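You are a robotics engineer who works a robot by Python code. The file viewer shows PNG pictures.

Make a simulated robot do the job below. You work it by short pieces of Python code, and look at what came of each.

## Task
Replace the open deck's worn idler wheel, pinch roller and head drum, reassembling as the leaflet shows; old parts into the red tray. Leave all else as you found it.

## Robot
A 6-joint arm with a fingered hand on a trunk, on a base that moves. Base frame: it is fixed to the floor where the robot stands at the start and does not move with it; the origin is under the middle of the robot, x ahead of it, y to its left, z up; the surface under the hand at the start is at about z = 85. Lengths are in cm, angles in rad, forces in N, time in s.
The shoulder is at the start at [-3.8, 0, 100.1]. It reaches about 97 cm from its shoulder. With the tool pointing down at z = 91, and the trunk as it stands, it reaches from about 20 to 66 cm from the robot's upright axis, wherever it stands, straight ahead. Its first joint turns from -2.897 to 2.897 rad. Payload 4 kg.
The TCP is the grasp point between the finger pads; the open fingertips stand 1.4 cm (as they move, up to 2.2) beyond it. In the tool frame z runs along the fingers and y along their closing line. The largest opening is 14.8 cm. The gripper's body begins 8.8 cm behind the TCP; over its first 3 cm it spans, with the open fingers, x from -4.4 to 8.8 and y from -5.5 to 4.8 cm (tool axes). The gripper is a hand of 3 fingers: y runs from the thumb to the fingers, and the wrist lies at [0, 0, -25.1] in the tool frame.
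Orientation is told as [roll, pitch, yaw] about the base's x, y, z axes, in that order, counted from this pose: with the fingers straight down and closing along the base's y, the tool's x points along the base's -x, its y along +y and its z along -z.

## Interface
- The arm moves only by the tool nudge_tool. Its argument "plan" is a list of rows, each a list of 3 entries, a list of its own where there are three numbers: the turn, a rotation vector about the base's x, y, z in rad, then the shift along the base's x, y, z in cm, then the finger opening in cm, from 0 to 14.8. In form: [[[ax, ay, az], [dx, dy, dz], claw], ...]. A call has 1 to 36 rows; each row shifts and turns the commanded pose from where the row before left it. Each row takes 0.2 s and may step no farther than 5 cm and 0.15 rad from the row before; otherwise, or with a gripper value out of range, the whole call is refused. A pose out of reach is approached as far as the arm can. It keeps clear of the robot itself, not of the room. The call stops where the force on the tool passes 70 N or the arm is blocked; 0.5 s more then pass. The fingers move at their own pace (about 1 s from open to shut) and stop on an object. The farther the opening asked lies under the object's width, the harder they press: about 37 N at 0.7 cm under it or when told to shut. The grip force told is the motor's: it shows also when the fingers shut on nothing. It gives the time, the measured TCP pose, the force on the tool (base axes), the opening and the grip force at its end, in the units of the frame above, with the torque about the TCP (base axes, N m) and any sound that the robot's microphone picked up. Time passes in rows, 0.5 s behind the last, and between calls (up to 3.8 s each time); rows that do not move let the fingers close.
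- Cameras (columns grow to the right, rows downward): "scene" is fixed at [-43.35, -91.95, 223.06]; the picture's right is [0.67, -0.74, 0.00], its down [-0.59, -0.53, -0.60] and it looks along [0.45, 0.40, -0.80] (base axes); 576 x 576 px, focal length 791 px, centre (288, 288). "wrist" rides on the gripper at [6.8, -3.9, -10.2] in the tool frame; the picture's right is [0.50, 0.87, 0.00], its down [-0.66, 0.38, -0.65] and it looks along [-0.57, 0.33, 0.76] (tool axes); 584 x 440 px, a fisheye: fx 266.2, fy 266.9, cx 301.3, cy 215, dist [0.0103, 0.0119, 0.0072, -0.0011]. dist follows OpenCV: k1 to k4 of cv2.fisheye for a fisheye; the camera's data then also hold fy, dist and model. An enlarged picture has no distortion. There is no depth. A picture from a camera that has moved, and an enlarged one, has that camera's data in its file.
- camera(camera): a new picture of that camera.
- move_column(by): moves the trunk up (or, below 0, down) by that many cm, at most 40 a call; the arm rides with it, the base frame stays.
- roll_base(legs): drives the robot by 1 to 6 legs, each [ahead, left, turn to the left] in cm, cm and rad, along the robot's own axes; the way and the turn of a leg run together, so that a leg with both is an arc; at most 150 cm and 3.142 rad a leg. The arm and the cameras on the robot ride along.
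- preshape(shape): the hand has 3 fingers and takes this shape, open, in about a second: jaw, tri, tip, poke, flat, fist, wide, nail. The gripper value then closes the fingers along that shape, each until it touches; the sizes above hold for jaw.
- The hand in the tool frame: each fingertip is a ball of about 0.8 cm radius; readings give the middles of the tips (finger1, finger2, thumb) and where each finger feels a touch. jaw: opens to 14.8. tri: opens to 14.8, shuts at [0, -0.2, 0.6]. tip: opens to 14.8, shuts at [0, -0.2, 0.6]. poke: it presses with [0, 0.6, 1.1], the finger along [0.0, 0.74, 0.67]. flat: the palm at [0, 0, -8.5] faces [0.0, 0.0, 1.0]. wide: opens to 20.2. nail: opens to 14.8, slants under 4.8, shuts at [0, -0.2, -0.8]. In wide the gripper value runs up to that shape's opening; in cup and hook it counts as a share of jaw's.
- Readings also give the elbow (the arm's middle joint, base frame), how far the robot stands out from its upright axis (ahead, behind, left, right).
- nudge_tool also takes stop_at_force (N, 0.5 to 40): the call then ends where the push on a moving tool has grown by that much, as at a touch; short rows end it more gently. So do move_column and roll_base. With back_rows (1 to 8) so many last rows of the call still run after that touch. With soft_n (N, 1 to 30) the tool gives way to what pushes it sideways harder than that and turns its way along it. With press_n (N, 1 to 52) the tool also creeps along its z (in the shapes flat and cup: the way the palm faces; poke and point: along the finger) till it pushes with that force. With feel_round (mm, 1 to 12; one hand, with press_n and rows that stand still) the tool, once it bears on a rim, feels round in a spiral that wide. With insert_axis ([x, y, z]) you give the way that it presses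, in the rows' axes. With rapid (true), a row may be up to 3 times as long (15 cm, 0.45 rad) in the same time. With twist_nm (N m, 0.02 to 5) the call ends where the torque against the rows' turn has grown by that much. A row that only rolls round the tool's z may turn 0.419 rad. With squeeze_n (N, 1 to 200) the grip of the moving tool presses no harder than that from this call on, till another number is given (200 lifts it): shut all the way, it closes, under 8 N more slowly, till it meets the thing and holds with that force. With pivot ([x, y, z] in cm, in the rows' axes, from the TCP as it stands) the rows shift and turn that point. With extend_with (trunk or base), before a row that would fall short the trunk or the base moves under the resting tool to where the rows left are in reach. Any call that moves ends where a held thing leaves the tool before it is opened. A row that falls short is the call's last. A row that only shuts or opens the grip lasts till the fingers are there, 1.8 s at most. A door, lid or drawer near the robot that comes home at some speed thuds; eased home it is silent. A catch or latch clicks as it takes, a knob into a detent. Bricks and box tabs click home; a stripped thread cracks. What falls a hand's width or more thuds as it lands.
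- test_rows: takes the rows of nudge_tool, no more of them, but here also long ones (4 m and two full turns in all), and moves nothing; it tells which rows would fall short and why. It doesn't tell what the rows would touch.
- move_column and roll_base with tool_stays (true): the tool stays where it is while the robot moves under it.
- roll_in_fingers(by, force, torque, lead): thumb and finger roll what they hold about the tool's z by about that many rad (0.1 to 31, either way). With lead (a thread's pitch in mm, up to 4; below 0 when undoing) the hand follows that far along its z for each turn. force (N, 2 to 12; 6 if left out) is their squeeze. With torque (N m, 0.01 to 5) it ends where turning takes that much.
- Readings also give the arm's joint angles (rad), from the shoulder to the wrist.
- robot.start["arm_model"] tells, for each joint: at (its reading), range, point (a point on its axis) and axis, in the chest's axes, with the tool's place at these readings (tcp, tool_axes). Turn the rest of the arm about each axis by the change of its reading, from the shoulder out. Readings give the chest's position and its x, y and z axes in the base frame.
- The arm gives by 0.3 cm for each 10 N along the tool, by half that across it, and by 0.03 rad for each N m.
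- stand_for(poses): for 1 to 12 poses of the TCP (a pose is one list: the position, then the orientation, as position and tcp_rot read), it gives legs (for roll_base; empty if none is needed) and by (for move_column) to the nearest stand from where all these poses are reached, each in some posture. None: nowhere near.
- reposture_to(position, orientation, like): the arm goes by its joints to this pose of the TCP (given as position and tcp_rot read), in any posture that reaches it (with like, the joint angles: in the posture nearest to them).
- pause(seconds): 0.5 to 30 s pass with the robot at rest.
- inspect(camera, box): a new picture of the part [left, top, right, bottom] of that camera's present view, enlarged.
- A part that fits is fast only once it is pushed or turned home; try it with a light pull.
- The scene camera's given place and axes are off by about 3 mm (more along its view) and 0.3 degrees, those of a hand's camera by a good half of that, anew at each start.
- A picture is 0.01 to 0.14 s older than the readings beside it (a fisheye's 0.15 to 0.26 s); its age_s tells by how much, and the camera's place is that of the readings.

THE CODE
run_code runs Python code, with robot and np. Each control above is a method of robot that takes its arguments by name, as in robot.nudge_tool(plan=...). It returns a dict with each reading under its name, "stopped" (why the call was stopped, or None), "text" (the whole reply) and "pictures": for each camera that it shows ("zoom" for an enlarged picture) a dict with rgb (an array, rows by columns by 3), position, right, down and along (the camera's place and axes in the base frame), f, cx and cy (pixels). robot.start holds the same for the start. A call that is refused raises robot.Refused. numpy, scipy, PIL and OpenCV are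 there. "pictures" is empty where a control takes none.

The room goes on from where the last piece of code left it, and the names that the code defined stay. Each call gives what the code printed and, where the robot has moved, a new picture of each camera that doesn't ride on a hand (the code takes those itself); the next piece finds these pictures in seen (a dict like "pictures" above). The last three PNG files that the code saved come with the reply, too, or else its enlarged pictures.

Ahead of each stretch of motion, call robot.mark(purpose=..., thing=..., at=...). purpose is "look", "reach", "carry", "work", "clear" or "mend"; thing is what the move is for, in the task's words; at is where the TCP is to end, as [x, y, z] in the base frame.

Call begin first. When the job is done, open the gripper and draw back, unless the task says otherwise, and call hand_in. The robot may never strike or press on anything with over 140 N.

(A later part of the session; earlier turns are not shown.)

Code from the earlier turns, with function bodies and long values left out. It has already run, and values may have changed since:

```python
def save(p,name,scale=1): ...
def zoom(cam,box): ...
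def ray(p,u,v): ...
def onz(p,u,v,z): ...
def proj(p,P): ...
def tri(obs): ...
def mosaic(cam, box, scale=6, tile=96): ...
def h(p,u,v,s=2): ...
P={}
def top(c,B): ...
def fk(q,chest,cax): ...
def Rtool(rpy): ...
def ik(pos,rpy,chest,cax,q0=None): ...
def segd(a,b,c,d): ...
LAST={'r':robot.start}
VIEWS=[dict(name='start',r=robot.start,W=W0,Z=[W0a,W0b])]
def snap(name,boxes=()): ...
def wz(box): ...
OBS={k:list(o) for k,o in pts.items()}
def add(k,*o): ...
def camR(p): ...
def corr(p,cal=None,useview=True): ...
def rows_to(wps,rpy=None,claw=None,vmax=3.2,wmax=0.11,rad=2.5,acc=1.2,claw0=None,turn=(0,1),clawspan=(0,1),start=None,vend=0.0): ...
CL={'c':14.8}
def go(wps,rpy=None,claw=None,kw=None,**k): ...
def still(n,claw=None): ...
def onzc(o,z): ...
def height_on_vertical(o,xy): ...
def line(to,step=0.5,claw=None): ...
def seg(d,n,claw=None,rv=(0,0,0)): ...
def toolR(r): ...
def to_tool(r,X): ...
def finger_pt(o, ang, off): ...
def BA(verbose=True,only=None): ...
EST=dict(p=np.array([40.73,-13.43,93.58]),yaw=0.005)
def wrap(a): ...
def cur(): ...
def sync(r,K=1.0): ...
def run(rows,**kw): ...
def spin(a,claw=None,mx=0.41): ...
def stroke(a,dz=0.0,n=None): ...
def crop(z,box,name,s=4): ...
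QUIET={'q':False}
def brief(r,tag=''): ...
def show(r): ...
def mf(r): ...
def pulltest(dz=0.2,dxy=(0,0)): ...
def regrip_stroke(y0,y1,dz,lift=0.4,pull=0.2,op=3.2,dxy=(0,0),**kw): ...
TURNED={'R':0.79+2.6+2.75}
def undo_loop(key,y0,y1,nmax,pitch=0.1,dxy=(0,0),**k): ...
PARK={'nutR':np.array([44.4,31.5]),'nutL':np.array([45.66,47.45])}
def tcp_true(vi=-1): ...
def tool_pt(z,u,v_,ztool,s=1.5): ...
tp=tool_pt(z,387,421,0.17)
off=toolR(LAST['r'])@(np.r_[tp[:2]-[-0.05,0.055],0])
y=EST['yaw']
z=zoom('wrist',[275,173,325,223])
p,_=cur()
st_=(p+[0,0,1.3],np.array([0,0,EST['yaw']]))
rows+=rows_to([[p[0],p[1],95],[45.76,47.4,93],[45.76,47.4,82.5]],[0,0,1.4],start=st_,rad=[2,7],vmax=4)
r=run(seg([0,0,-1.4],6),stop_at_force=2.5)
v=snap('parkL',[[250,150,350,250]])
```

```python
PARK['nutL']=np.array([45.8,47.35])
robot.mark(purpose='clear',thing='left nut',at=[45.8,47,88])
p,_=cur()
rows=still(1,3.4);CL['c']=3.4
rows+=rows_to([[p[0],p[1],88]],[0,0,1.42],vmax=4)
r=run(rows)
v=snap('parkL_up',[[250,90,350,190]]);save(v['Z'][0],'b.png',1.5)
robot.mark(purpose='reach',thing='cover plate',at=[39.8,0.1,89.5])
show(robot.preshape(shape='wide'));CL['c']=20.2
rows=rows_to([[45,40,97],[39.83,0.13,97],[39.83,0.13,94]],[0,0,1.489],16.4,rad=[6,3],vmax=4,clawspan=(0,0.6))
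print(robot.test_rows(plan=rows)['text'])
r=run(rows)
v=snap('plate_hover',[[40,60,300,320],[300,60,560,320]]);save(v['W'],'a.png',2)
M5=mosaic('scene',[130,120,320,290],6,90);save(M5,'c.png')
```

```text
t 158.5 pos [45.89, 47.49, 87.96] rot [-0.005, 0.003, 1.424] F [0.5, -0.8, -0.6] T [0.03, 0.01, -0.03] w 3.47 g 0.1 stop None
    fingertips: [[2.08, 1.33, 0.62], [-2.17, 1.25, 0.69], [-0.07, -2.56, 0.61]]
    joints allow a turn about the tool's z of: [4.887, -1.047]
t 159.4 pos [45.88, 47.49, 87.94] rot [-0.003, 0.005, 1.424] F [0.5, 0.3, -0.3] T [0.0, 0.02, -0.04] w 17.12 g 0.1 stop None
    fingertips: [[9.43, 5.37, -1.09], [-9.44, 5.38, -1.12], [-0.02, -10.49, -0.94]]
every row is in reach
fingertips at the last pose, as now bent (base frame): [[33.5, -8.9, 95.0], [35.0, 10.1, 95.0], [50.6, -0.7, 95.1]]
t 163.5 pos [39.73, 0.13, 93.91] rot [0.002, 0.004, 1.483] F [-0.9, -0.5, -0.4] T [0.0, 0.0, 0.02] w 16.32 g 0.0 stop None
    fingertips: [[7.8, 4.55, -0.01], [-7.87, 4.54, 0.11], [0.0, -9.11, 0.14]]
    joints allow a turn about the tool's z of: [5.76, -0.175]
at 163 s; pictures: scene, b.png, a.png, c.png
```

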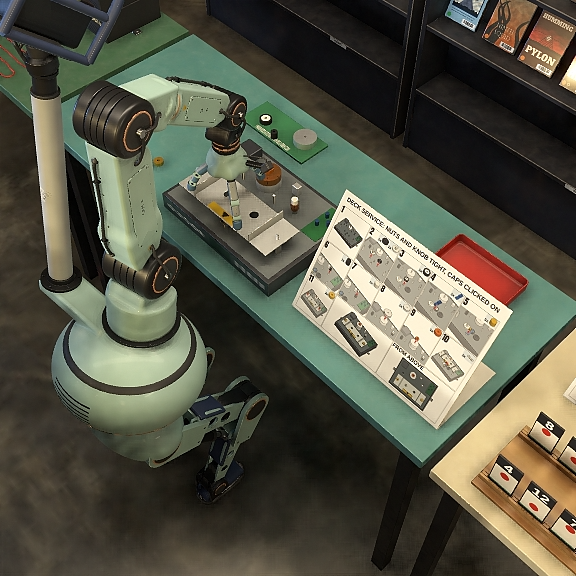

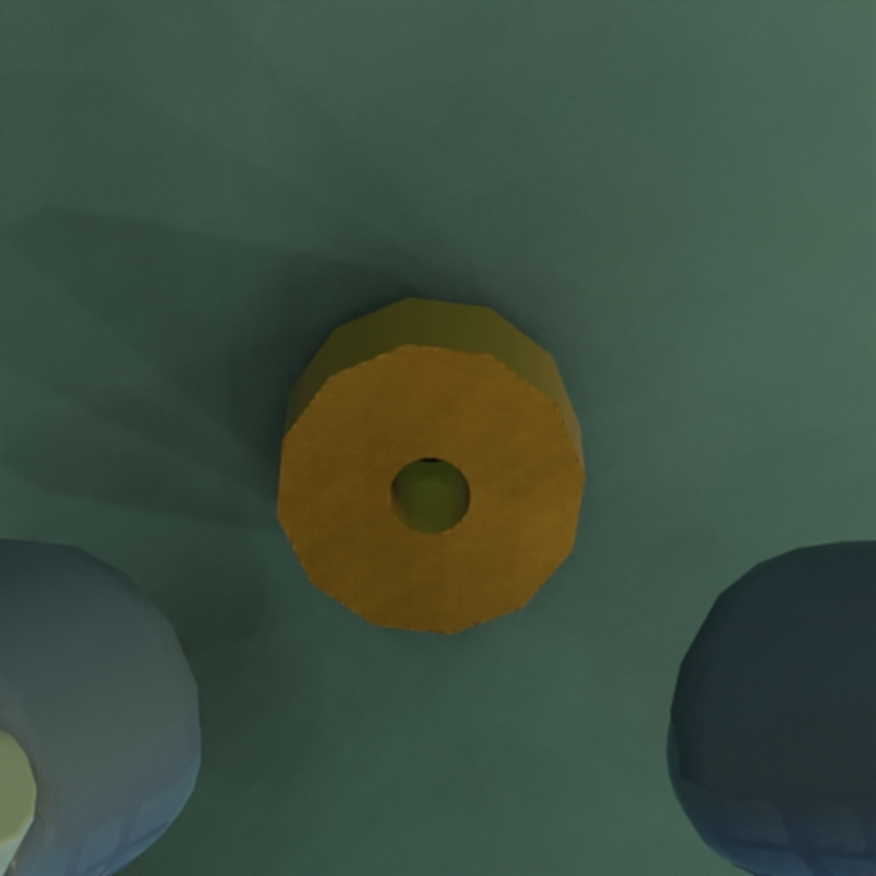

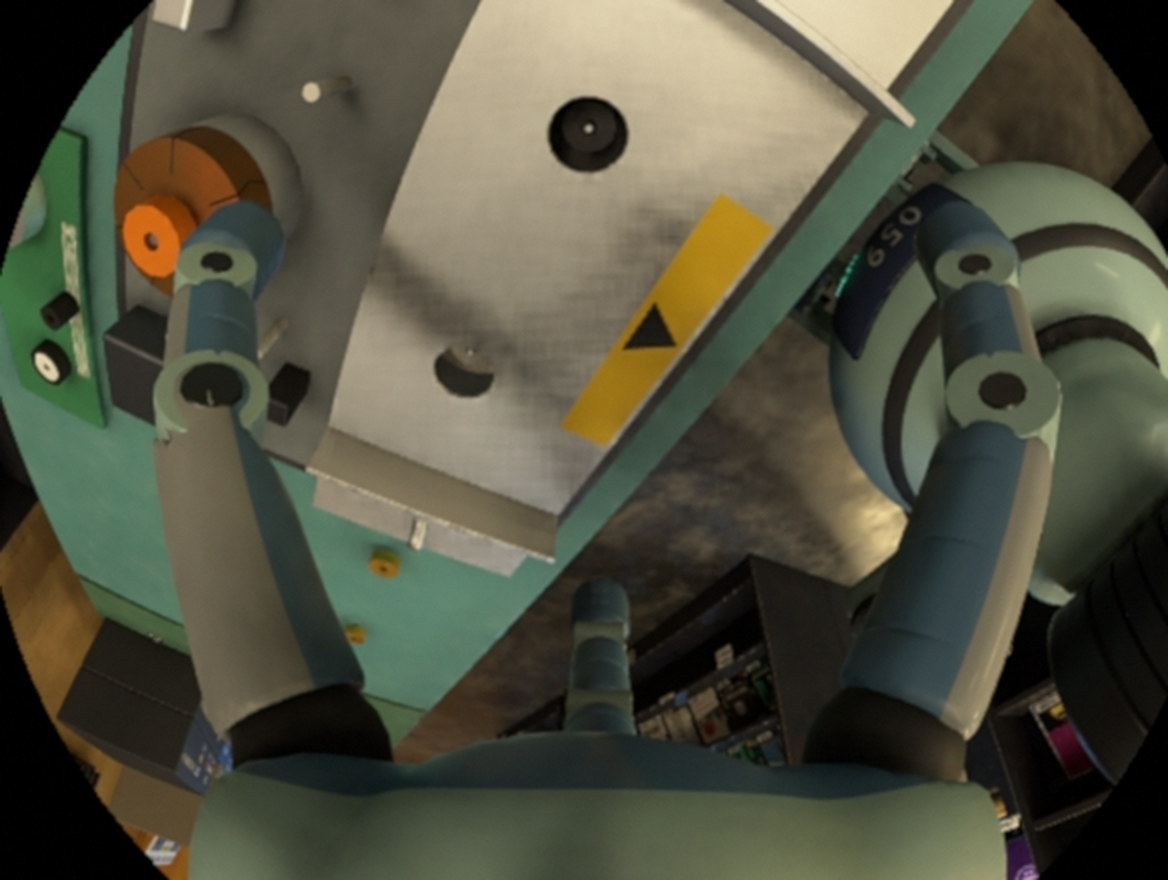

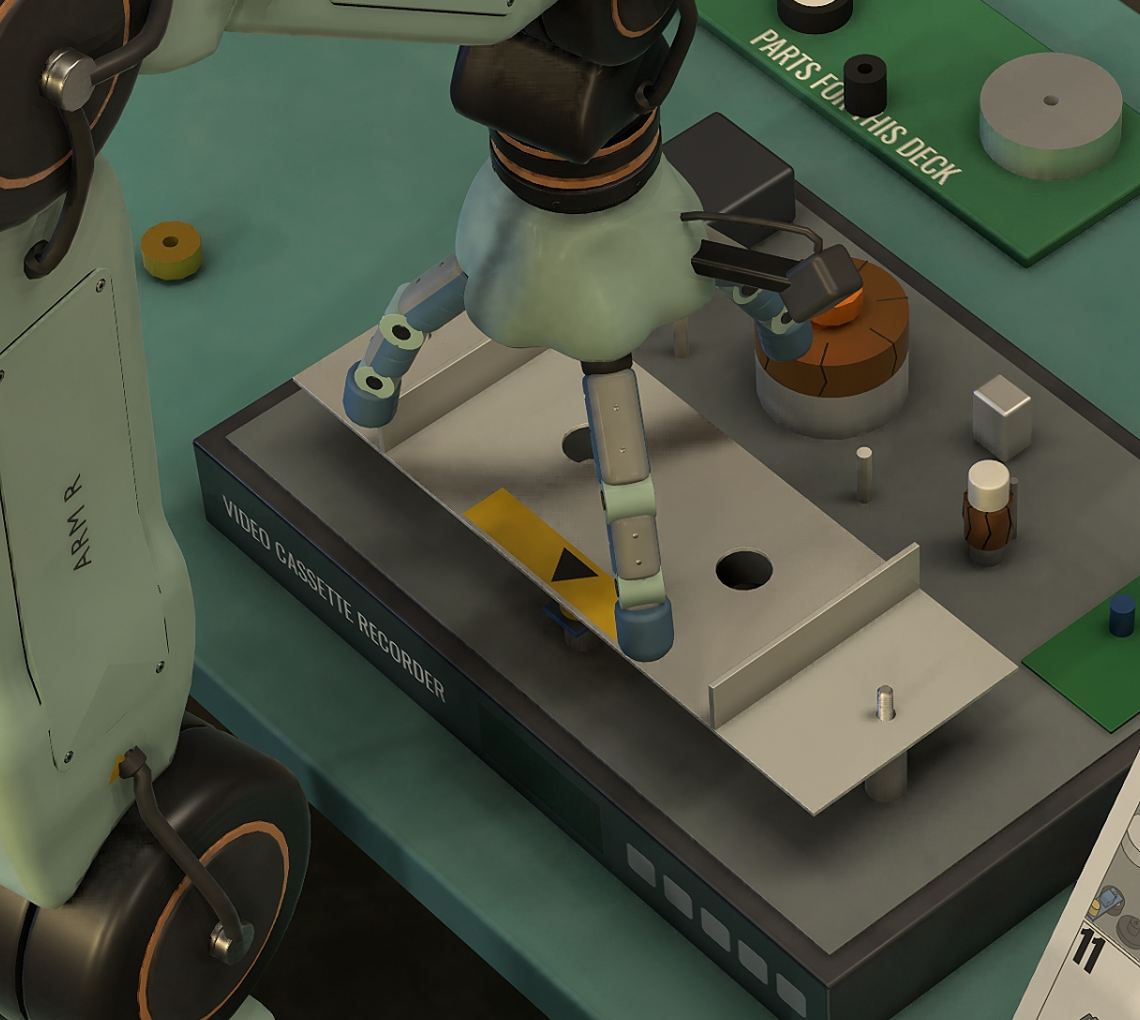

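```python
W=v['W']
add('holeR',h(W,588,134));add('tri_tip',h(W,676,346));add('tri_L',h(W,623,350));add('tri_R',h(W,654,302));add('lab_BR',h(W,722,194));add('lab_FR',h(W,773,229));add('lab_BL',h(W,562,427));add('lab_FL',h(W,605,446));add('pinR',h(W,311,92));add('knob',h(W,151,241));add('plateFL',h(W,509,576));add('plateBL',h(W,313,505));add('newidler',h(W,45,366))
add('parkR',(M5,170,241),h(W,383,568))
BA(only=['plateFR','plateBR','plateFL','plateBL','parkR','nutR','nutL'])
C=np.mean([P[k] for k in ('plateFR','plateBR','plateFL','plateBL')],0);u_=P['nutL']-P['nutR'];DY=np.arctan2(-u_[0],u_[1]);print(C,DY,(P['nutL']+P['nutR'])/2,tcp_true(),EST)
ex=np.array([np.cos(DY),np.sin(DY),0]);ey=np.array([-np.sin(DY),np.cos(DY),0])
tgt=C-1.96*ex;tgt[2]=89.62;print(tgt)
EST['p']=0.5*(EST['p']+tcp_true())
r=go([tgt],[0,0,DY+np.pi/2],vmax=1.5)
r=run(still(3,0),squeeze_n=14)
v=snap('plate_grip',[[40,60,300,320],[300,60,560,320],[160,220,260,320]]);save(v['W'],'a.png',2)
M6=mosaic('scene',[130,120,320,290],6,90);save(M6,'c.png')
```

```text
nutR [ 40.66 -13.46  90.79] sd [0.04 0.04 0.09] res [0.06 0.03 0.01 0.01 0.   0.02 0.   0.01]
nutL [42.86 13.43 90.77] sd [0.06 0.06 0.1 ] res [0.02 0.02 0.02 0.03 0.  ]
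plateFR [ 35.37 -14.74  89.37] sd [0.05 0.05 0.09] res [0.02 0.   0.06 0.  ]
plateBR [ 45.71 -15.57  89.37] sd [0.05 0.04 0.09] res [0.15 0.02 0.02 0.02 0.01 0.02 0.02]
plateFL [37.84 15.52 89.37] sd [0.06 0.07 0.09] res [0.03 0.01 0.01 0.02 0.   0.05]
plateBL [48.18 14.72 89.38] sd [0.07 0.08 0.09] res [0.03 0.05 0.87 0.04]
parkR [44.7  31.78 81.36] sd [0.16 0.23 0.24] res [0.01 0.05]
s [-0.05 -0.17 -0.45] [-0.47  2.05 -2.67] w [ 0.09 -0.07 -0.04] [-0.77  0.81  1.12] sd [0.04 0.07 0.09] [1.35 1.49 1.66] cost 70.9
2 nutR_hover [ 0.07  0.01 -0.06] [-0.45  0.41 -0.11]
3 nutR_down [ 0.03 -0.09 -0.07] [-0.39  0.71 -0.59]
4 nutR_1turn [-0.02 -0.03 -0.02] [-0.97  0.3   2.89]
5 nutR_jaw [ 0.01  0.05 -0.  ] [0.64 0.29 0.75]
6 nutR_grip [-0.07 -0.03 -0.03] [ 0.65 -0.11 -0.14]
7 nutR_s1 [ 0.03  0.08 -0.07] [ 0.8  -0.72 -2.61]
9 nutL_hover [-0.06 -0.05  0.14] [-0.55 -1.5  -0.35]
12 plate_hover [ 0.05 -0.    0.07] [ 0.97  0.46 -1.64]
[41.77 -0.02 89.37] -0.08127499210523943 [41.76 -0.02 90.78] [39.79  0.15 93.99] {'p': array([39.79,  0.13, 93.96]), 'yaw': np.float64(1.4866)}
[39.82  0.14 89.62]
t 164.9 pos [39.71, 0.05, 89.39] rot [0.0, 0.003, 1.494] F [0.1, 0.0, 0.0] T [0.0, 0.0, -0.01] w 16.32 g 0.0 stop None
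    fingertips: [[7.8, 4.55, -0.01], [-7.87, 4.54, 0.11], [0.0, -9.11, 0.14]]
    joints allow a turn about the tool's z of: [5.76, -0.175]
t 167.2 pos [39.53, 0.22, 89.4] rot [-0.002, 0.003, 1.494] F [-5.6, 0.6, 1.9] T [0.02, -0.1, 0.02] w 13.43 g 13.9 stop None
    mean force: [-2.15, 0.38, 0.75]
    fingertips: [[5.38, 3.63, 1.08], [-5.39, 3.56, 0.98], [-0.04, -7.89, 0.7]]
    touch: [[5.53, 3.13, 0.4], [-5.52, 3.11, 0.4], [-0.03, -7.28, 0.32]]
    joints allow a turn about the tool's z of: [5.76, -0.175]
at 167 s; pictures: scene, a.png, c.png
```

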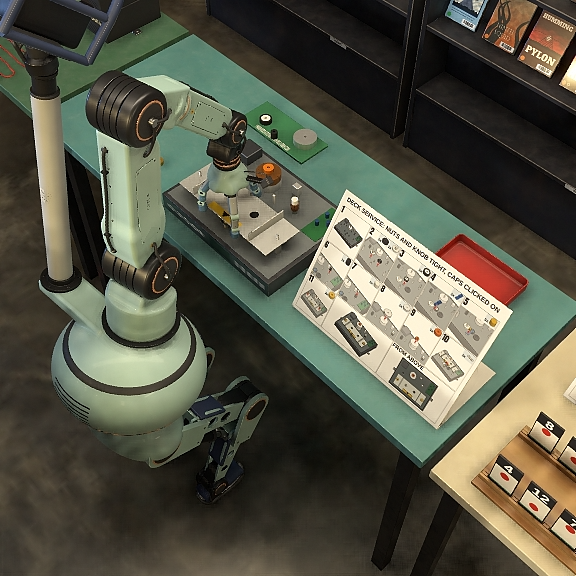

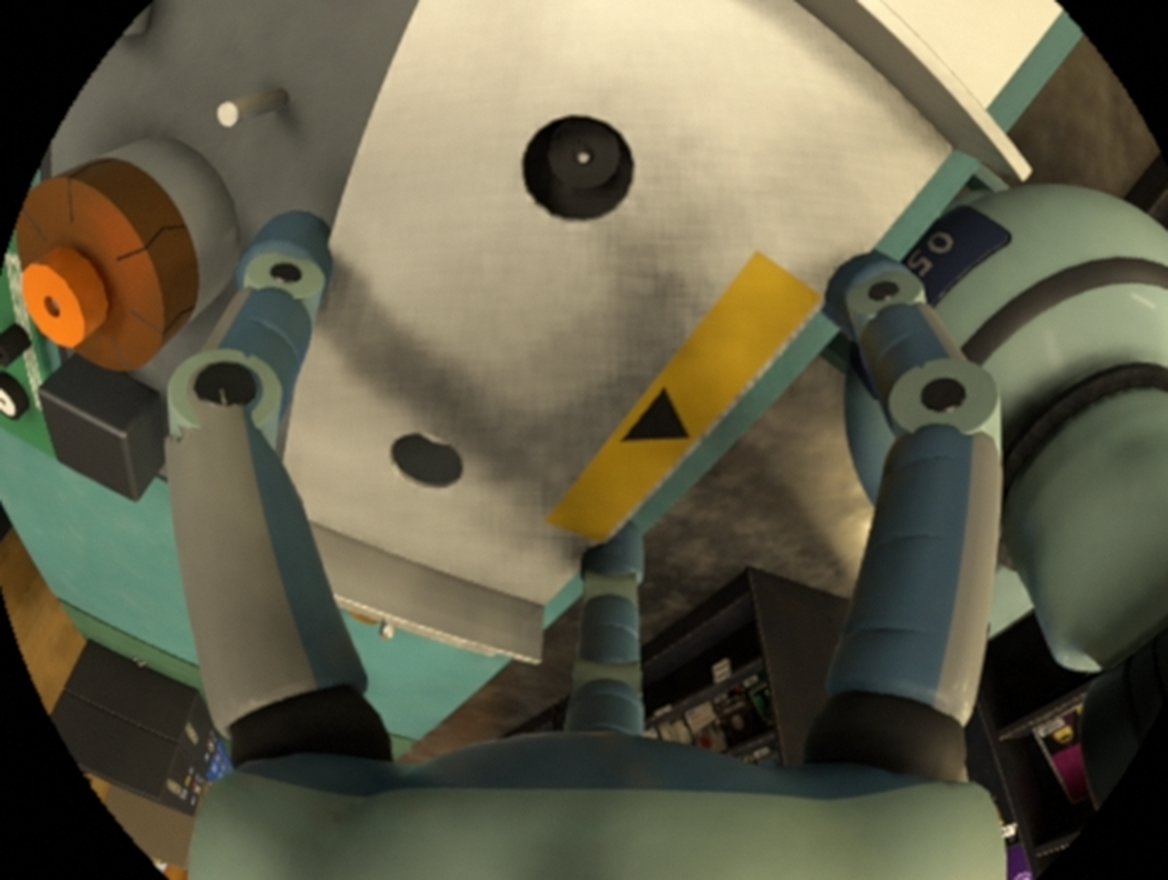

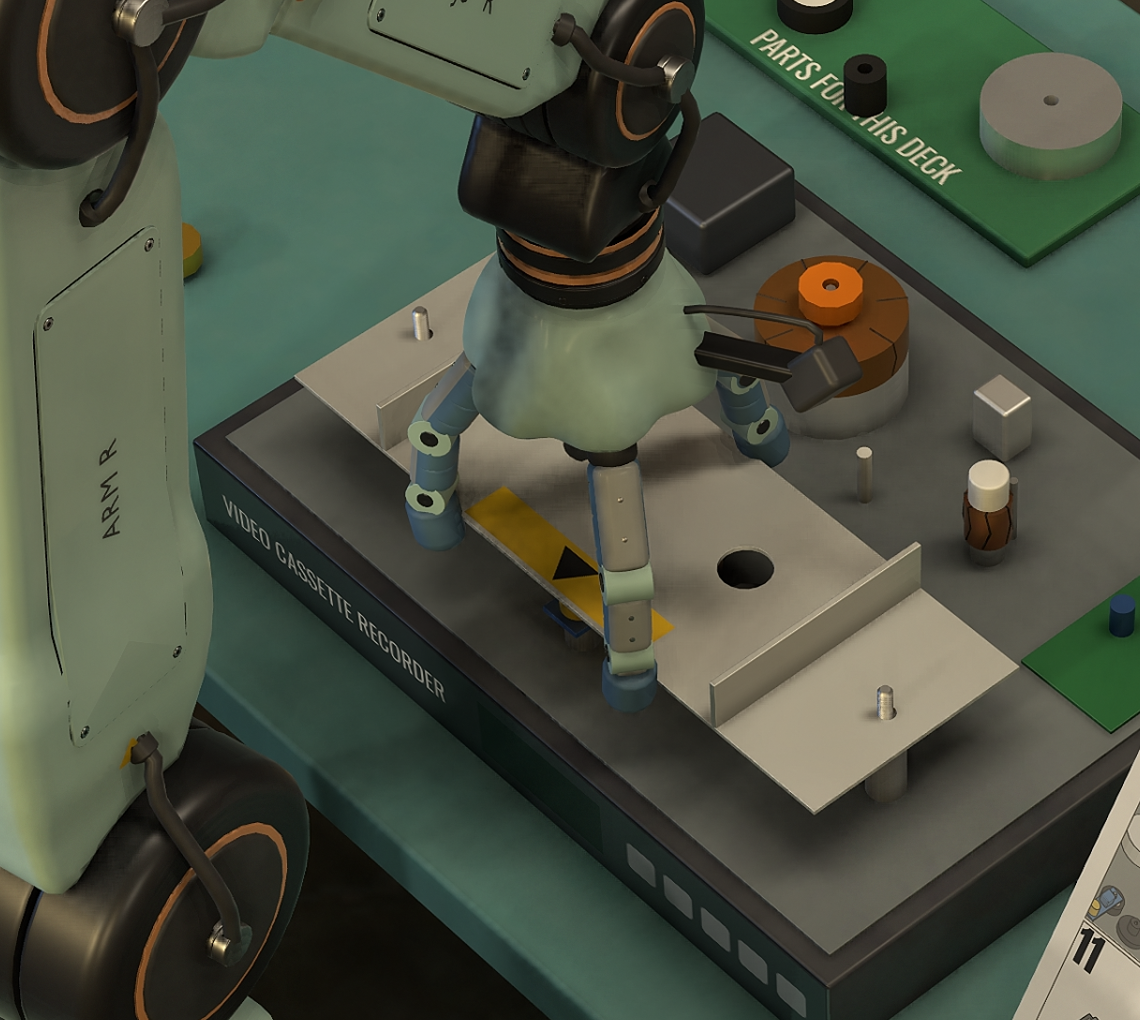

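```python
r=show(robot.pause(seconds=0.6));F=mf(r)
robot.mark(purpose='carry',thing='cover plate, off its studs and onto the two nuts on the table',at=[43.2,39.6,82.0])
d=np.clip(F[:2]*0.025,-0.2,0.2);print(d)
r=run(seg([d[0],d[1],0.1],1)+seg([0,0,0.5],2)+still(2),stop_at_force=8)
v=snap('plate_lift1',[]);save(v['W'],'a.png',2)
M7=mosaic('scene',[170,150,320,270],8,90);save(M7,'c.png')
```

```text
t 167.8 pos [39.49, 0.22, 89.38] rot [0.0, 0.003, 1.494] F [-7.2, 0.4, 2.8] T [0.03, -0.08, -0.01] w 13.35 g 14.0 stop None
    mean force: [-6.03, 0.58, 1.97]
    fingertips: [[5.5, 3.45, 0.87], [-5.54, 3.5, 0.85], [0.01, -7.85, 0.61]]
    touch: [[5.65, 2.96, 0.43], [-5.62, 2.98, 0.46], [0.04, -7.37, 0.26]]
[-0.15  0.01]
t 169.0 pos [39.14, 0.11, 89.84] rot [-0.003, 0.003, 1.496] F [-9.1, -0.3, 3.6] T [-0.01, -0.18, 0.01] w 8.93 g 14.1 stop stopped in row 4: the force on the tool changed by as much as was asked; the commanded pose now lies on the row's line, as far along as the tool got
    fingertips: [[3.88, 2.55, 0.64], [-3.89, 2.62, 0.65], [-0.03, -5.34, 0.7]]
    touch: [[4.95, 2.55, -1.09], [-4.99, 2.51, -1.05], [0.01, -5.08, 1.29]]
    joints allow a turn about the tool's z of: [5.76, -0.175]
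    stopped in row 4: the force on the tool changed by as much as was asked; the commanded pose now lies on the row's line, as far along as the tool got
at 169 s; pictures: scene, a.png, c.png
```

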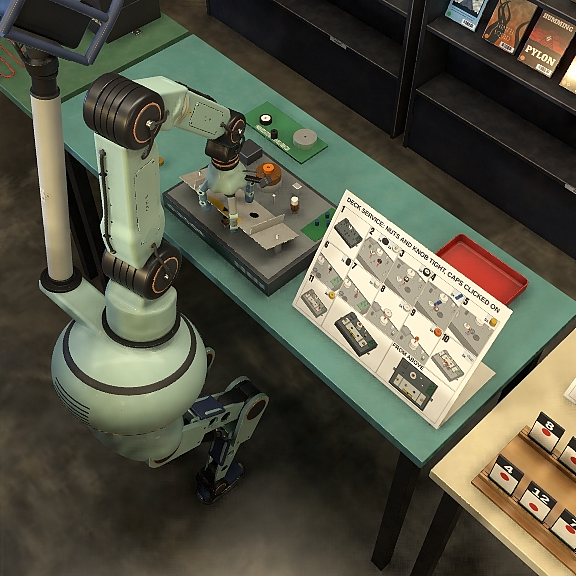

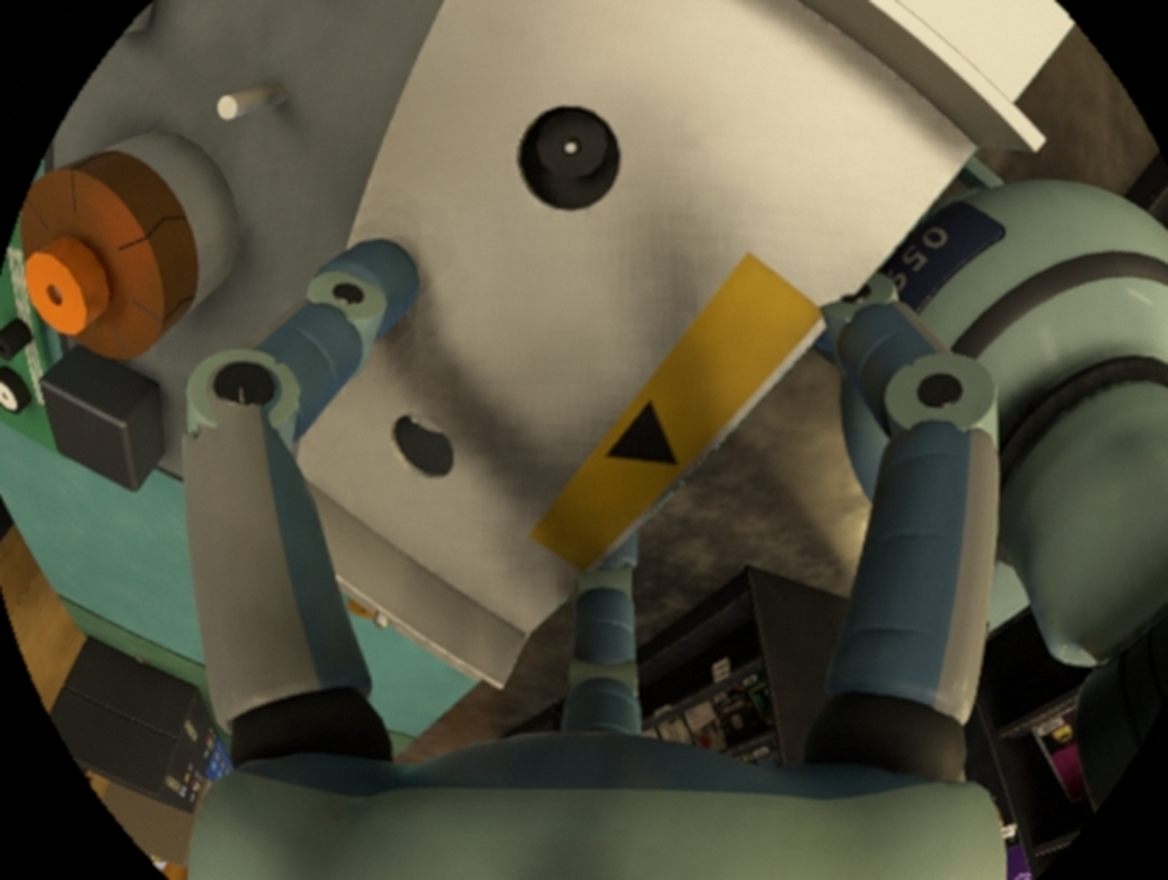

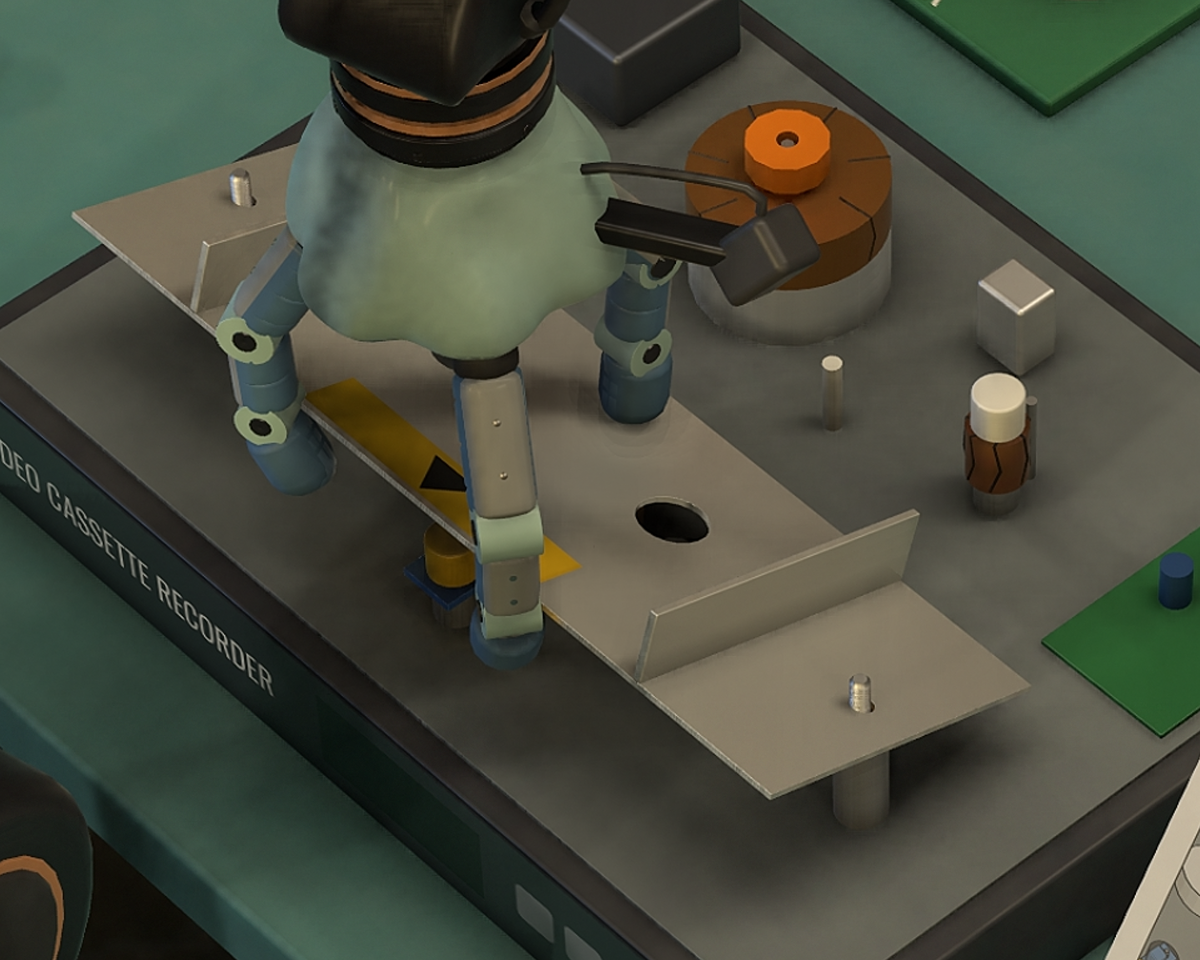

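```python
robot.mark(purpose='mend',thing='cover plate: let it settle back on its studs',at=[39.8,0.1,90.8])
rows=seg([0.15,0,0.35],1,10.2)+seg([0.15,0,0.35],1,11.5)+seg([0.15,0,0.2],1,12.8)+seg([0.15,0,0.0],1,14.2)+seg([0.05,0,0.0],1,15.5)+still(2,16.4)
r=run(rows)
v=snap('plate_settle',[]);save(v['W'],'a.png',2)
M7=mosaic('scene',[170,150,320,270],8,90);save(M7,'c.png')
```

```text
t 171.4 pos [40.25, 0.1, 90.76] rot [-0.001, 0.003, 1.493] F [0.2, -0.9, -0.7] T [-0.01, 0.0, 0.01] w 16.45 g 0.0 stop None
    mean force: [0.21, -0.16, -0.33]
    fingertips: [[7.72, 4.47, 0.13], [-7.86, 4.46, 0.04], [0.03, -9.02, 0.08]]
    joints allow a turn about the tool's z of: [5.76, -0.175]
at 171 s; pictures: scene, a.png, c.png
```

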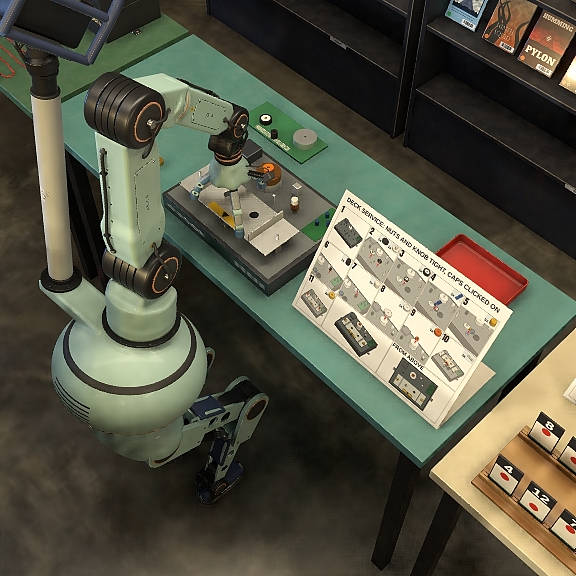

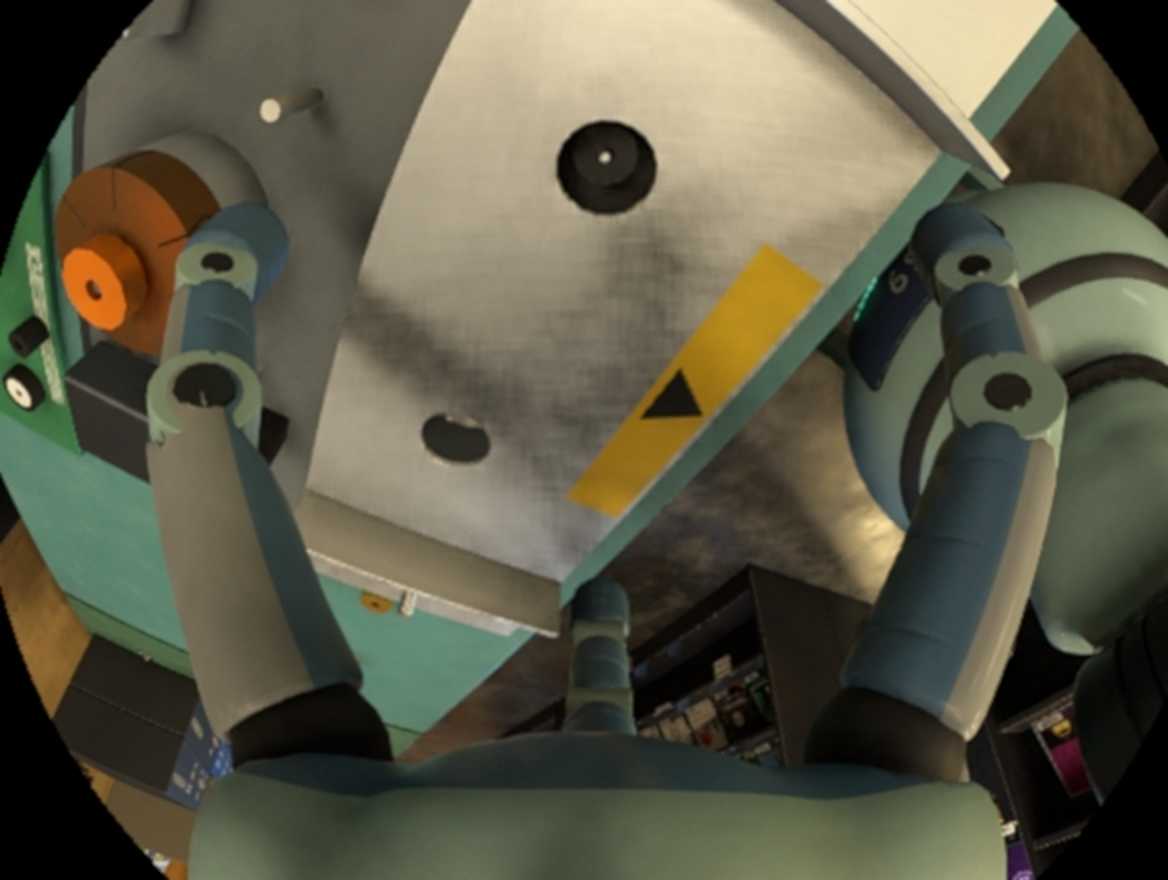

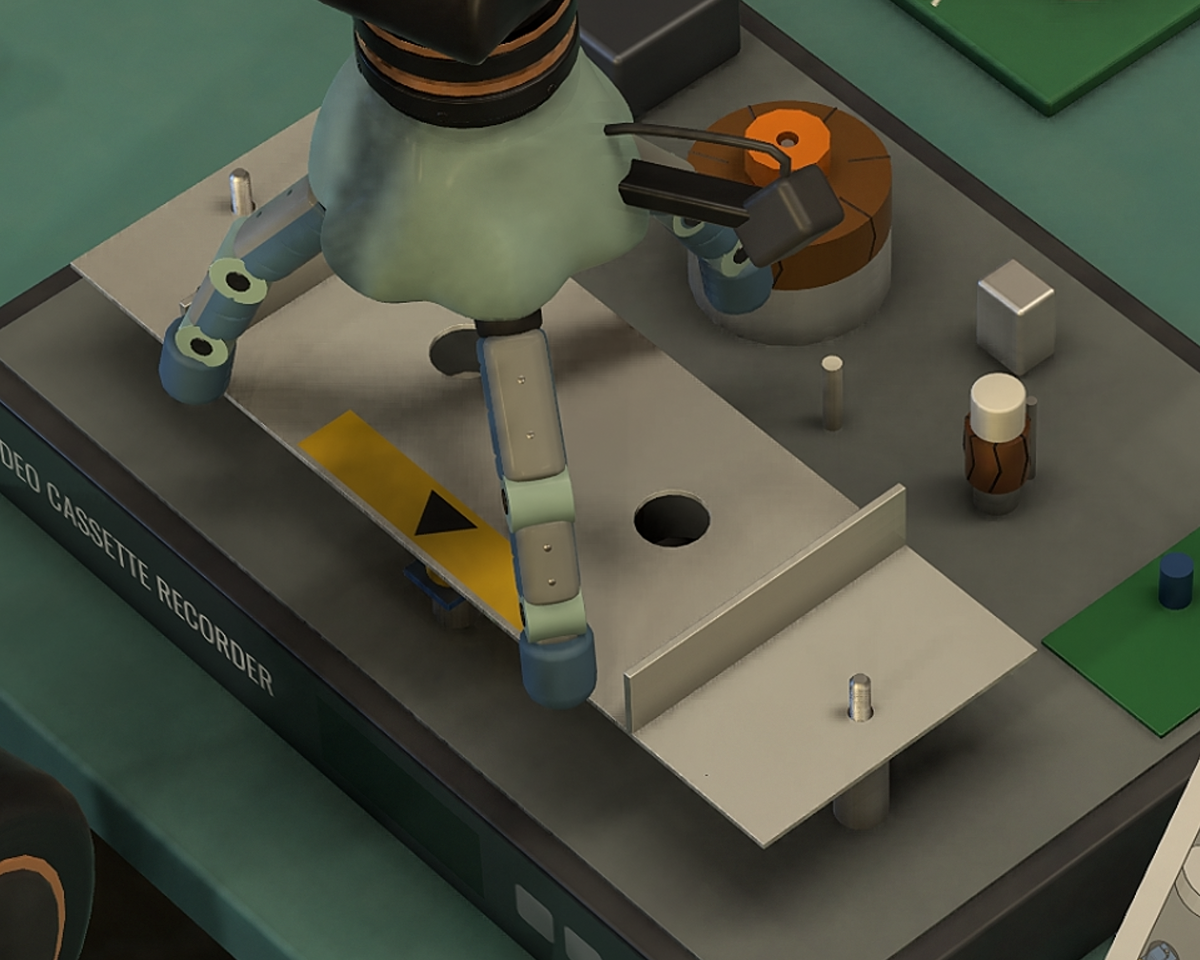

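```python
W=v['W']
add('holeR',h(W,606,167));add('tri_tip',h(W,703,415));add('tri_L',h(W,642,418));add('tri_R',h(W,681,368));add('lab_BR',h(W,765,243));add('lab_FR',h(W,823,285));add('lab_BL',h(W,567,495));add('pinR',h(W,271,110));add('knob',h(W,93,289));add('newidler',h(W,17,392))
OBS['plateBL']=[o for o in OBS['plateBL'] if o[0].get('view')!=4]
BA(only=['knob'])
print(tcp_true(),EST)
EST['p']=0.4*EST['p']+0.6*tcp_true()
robot.mark(purpose='reach',thing='cover plate, deeper grip on its edges',at=[39.75,0.14,89.15])
r=go([[39.8,0.14,EST['p'][2]-0.3],[39.75,0.14,89.15]],[0,0,DY+np.pi/2],15.6,vmax=1.0,rad=0.3)
r=run(still(1,14.4)+still(1,13.8)+still(3,13.3),squeeze_n=16)
```

```text
knob [54.77  2.42 90.8 ] sd [0.06 0.06 0.1 ] res [0.01 0.02 0.01 0.   0.05 0.06 0.03 0.01]
s [-0.05 -0.14 -0.45] [-0.28  2.13 -3.42] w [ 0.09 -0.09 -0.05] [-1.48  0.75  0.79] sd [0.04 0.07 0.09] [1.32 1.47 1.63] cost 61.6
3 nutR_down [ 0.04 -0.08 -0.07] [-0.36  0.71 -0.59]
4 nutR_1turn [-0.05 -0.04 -0.02] [ 0.2  -0.05  1.72]
5 nutR_jaw [ 0.01  0.06 -0.  ] [0.68 0.3  0.77]
6 nutR_grip [-0.08 -0.03 -0.02] [ 0.61 -0.1   0.09]
7 nutR_s1 [ 0.04  0.07 -0.06] [ 0.8  -0.78 -2.6 ]
9 nutL_hover [-0.07 -0.06  0.14] [-0.46 -1.64 -0.35]
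12 plate_hover [0.03 0.   0.07] [ 0.76  0.48 -1.23]
15 plate_settle [ 0.07  0.   -0.03] [-0.05  0.08 -0.74]
[40.33  0.11 90.73] {'p': array([39.97,  0.11, 90.75]), 'yaw': np.float64(1.4948)}
t 172.5 pos [39.63, 0.18, 89.05] rot [0.002, 0.003, 1.485] F [-0.6, -0.2, 0.2] T [-0.02, -0.01, 0.02] w 14.83 g 0.1 stop None
    fingertips: [[7.15, 4.14, 0.49], [-6.98, 4.06, 0.59], [0.01, -8.3, 0.5]]
    touch: [-, [-6.95, 3.28, -0.12], -]
    joints allow a turn about the tool's z of: [5.76, -0.175]
t 174.2 pos [39.58, 0.18, 89.07] rot [-0.001, 0.005, 1.489] F [-1.9, 0.6, -0.5] T [0.02, -0.01, 0.11] w 13.42 g 4.5 stop None
    mean force: [-0.91, 0.09, 0.51]
    fingertips: [[6.19, 3.63, 0.93], [-5.89, 3.72, 0.74], [0.05, -7.93, 0.64]]
    touch: [[6.18, 3.08, 0.02], [-6.07, 3.19, -0.07], [-0.05, -7.19, -0.09]]
    joints allow a turn about the tool's z of: [5.76, -0.175]
at 174 s; pictures: scene
```

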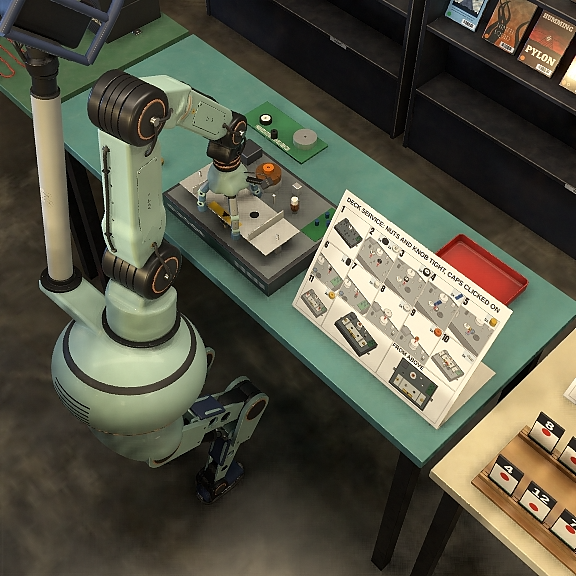

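```python
r=run(still(4,12.95))
robot.mark(purpose='carry',thing='cover plate, off its studs and onto the two nuts on the table',at=[43.2,39.6,82.0])
r=run(seg([0,0,0.4],2)+still(3))
M7=mosaic('scene',[170,150,320,270],8,90);save(M7,'c.png')
```

```text
t 175.5 pos [39.49, 0.25, 89.07] rot [-0.002, 0.003, 1.487] F [-3.8, -0.1, 1.7] T [-0.04, -0.02, 0.12] w 13.44 g 15.7 stop None
    mean force: [-2.27, 0.36, 0.74]
    fingertips: [[5.67, 3.52, 1.02], [-5.59, 3.68, 0.9], [-0.01, -7.74, 0.6]]
    touch: [[5.84, 3.02, 0.06], [-5.74, 3.25, 0.02], [0.02, -7.3, 0.05]]
    joints allow a turn about the tool's z of: [5.76, -0.175]
t 176.7 pos [39.64, 0.19, 89.4] rot [0.003, 0.004, 1.488] F [-3.2, 1.1, -3.0] T [-0.02, 0.04, 0.14] w 13.52 g 15.7 stop None
    mean force: [-3.55, 0.59, -2.94]
    fingertips: [[5.79, 3.56, 0.97], [-5.59, 3.68, 0.9], [-0.01, -7.74, 0.6]]
    touch: [[5.89, 3.12, 0.1], [-5.85, 3.1, 0.08], [0.0, -7.28, 0.07]]
    joints allow a turn about the tool's z of: [5.76, -0.175]
at 177 s; pictures: scene, c.png
```

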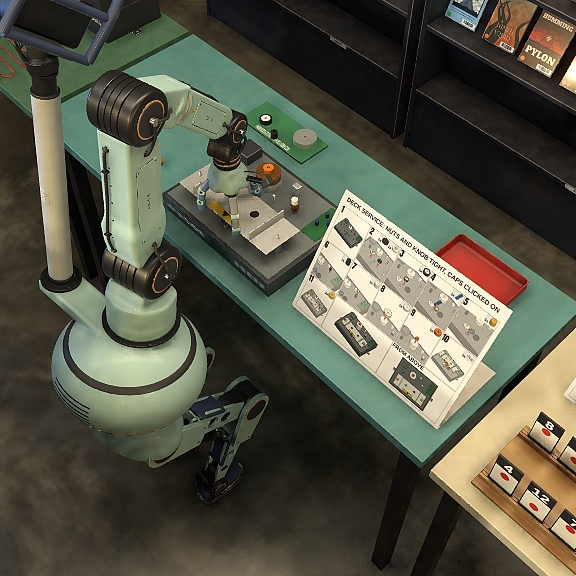

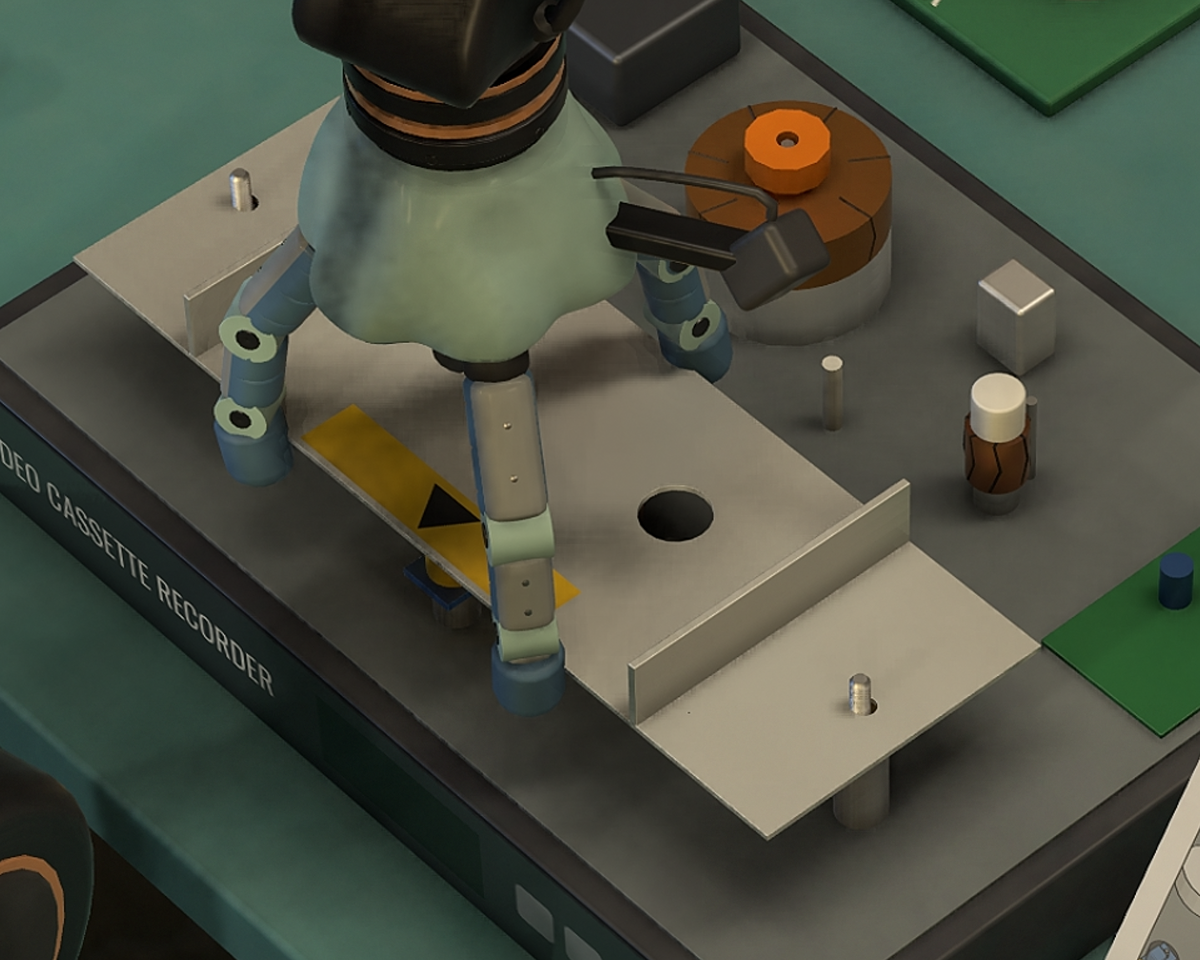

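```python
r=run(seg([-0.14,0.01,0.15],1)+seg([0,0,0.9],3)+seg([0,0,0.9],2)+still(3))
v=snap('plate_lifted',[]);save(v['W'],'a.png',2)
M8=mosaic('scene',[170,150,320,270],8,90);save(M8,'c.png');print(EST)
```

```text
t 178.6 pos [39.65, 0.16, 91.6] rot [0.001, 0.003, 1.485] F [0.2, 0.6, -2.2] T [0.04, 0.05, 0.0] w 13.51 g 15.9 stop None
    mean force: [-0.41, 0.16, -1.73]
    fingertips: [[5.79, 3.56, 0.97], [-5.63, 3.55, 0.95], [0.03, -7.88, 0.58]]
    touch: [[5.91, 3.08, 0.17], [-5.79, 3.0, 0.2], [0.0, -7.37, 0.09]]
    joints allow a turn about the tool's z of: [5.76, -0.175]
{'p': array([39.57,  0.17, 91.51]), 'yaw': np.float64(1.486936608292966)}
at 179 s; pictures: scene, a.png, c.png
```

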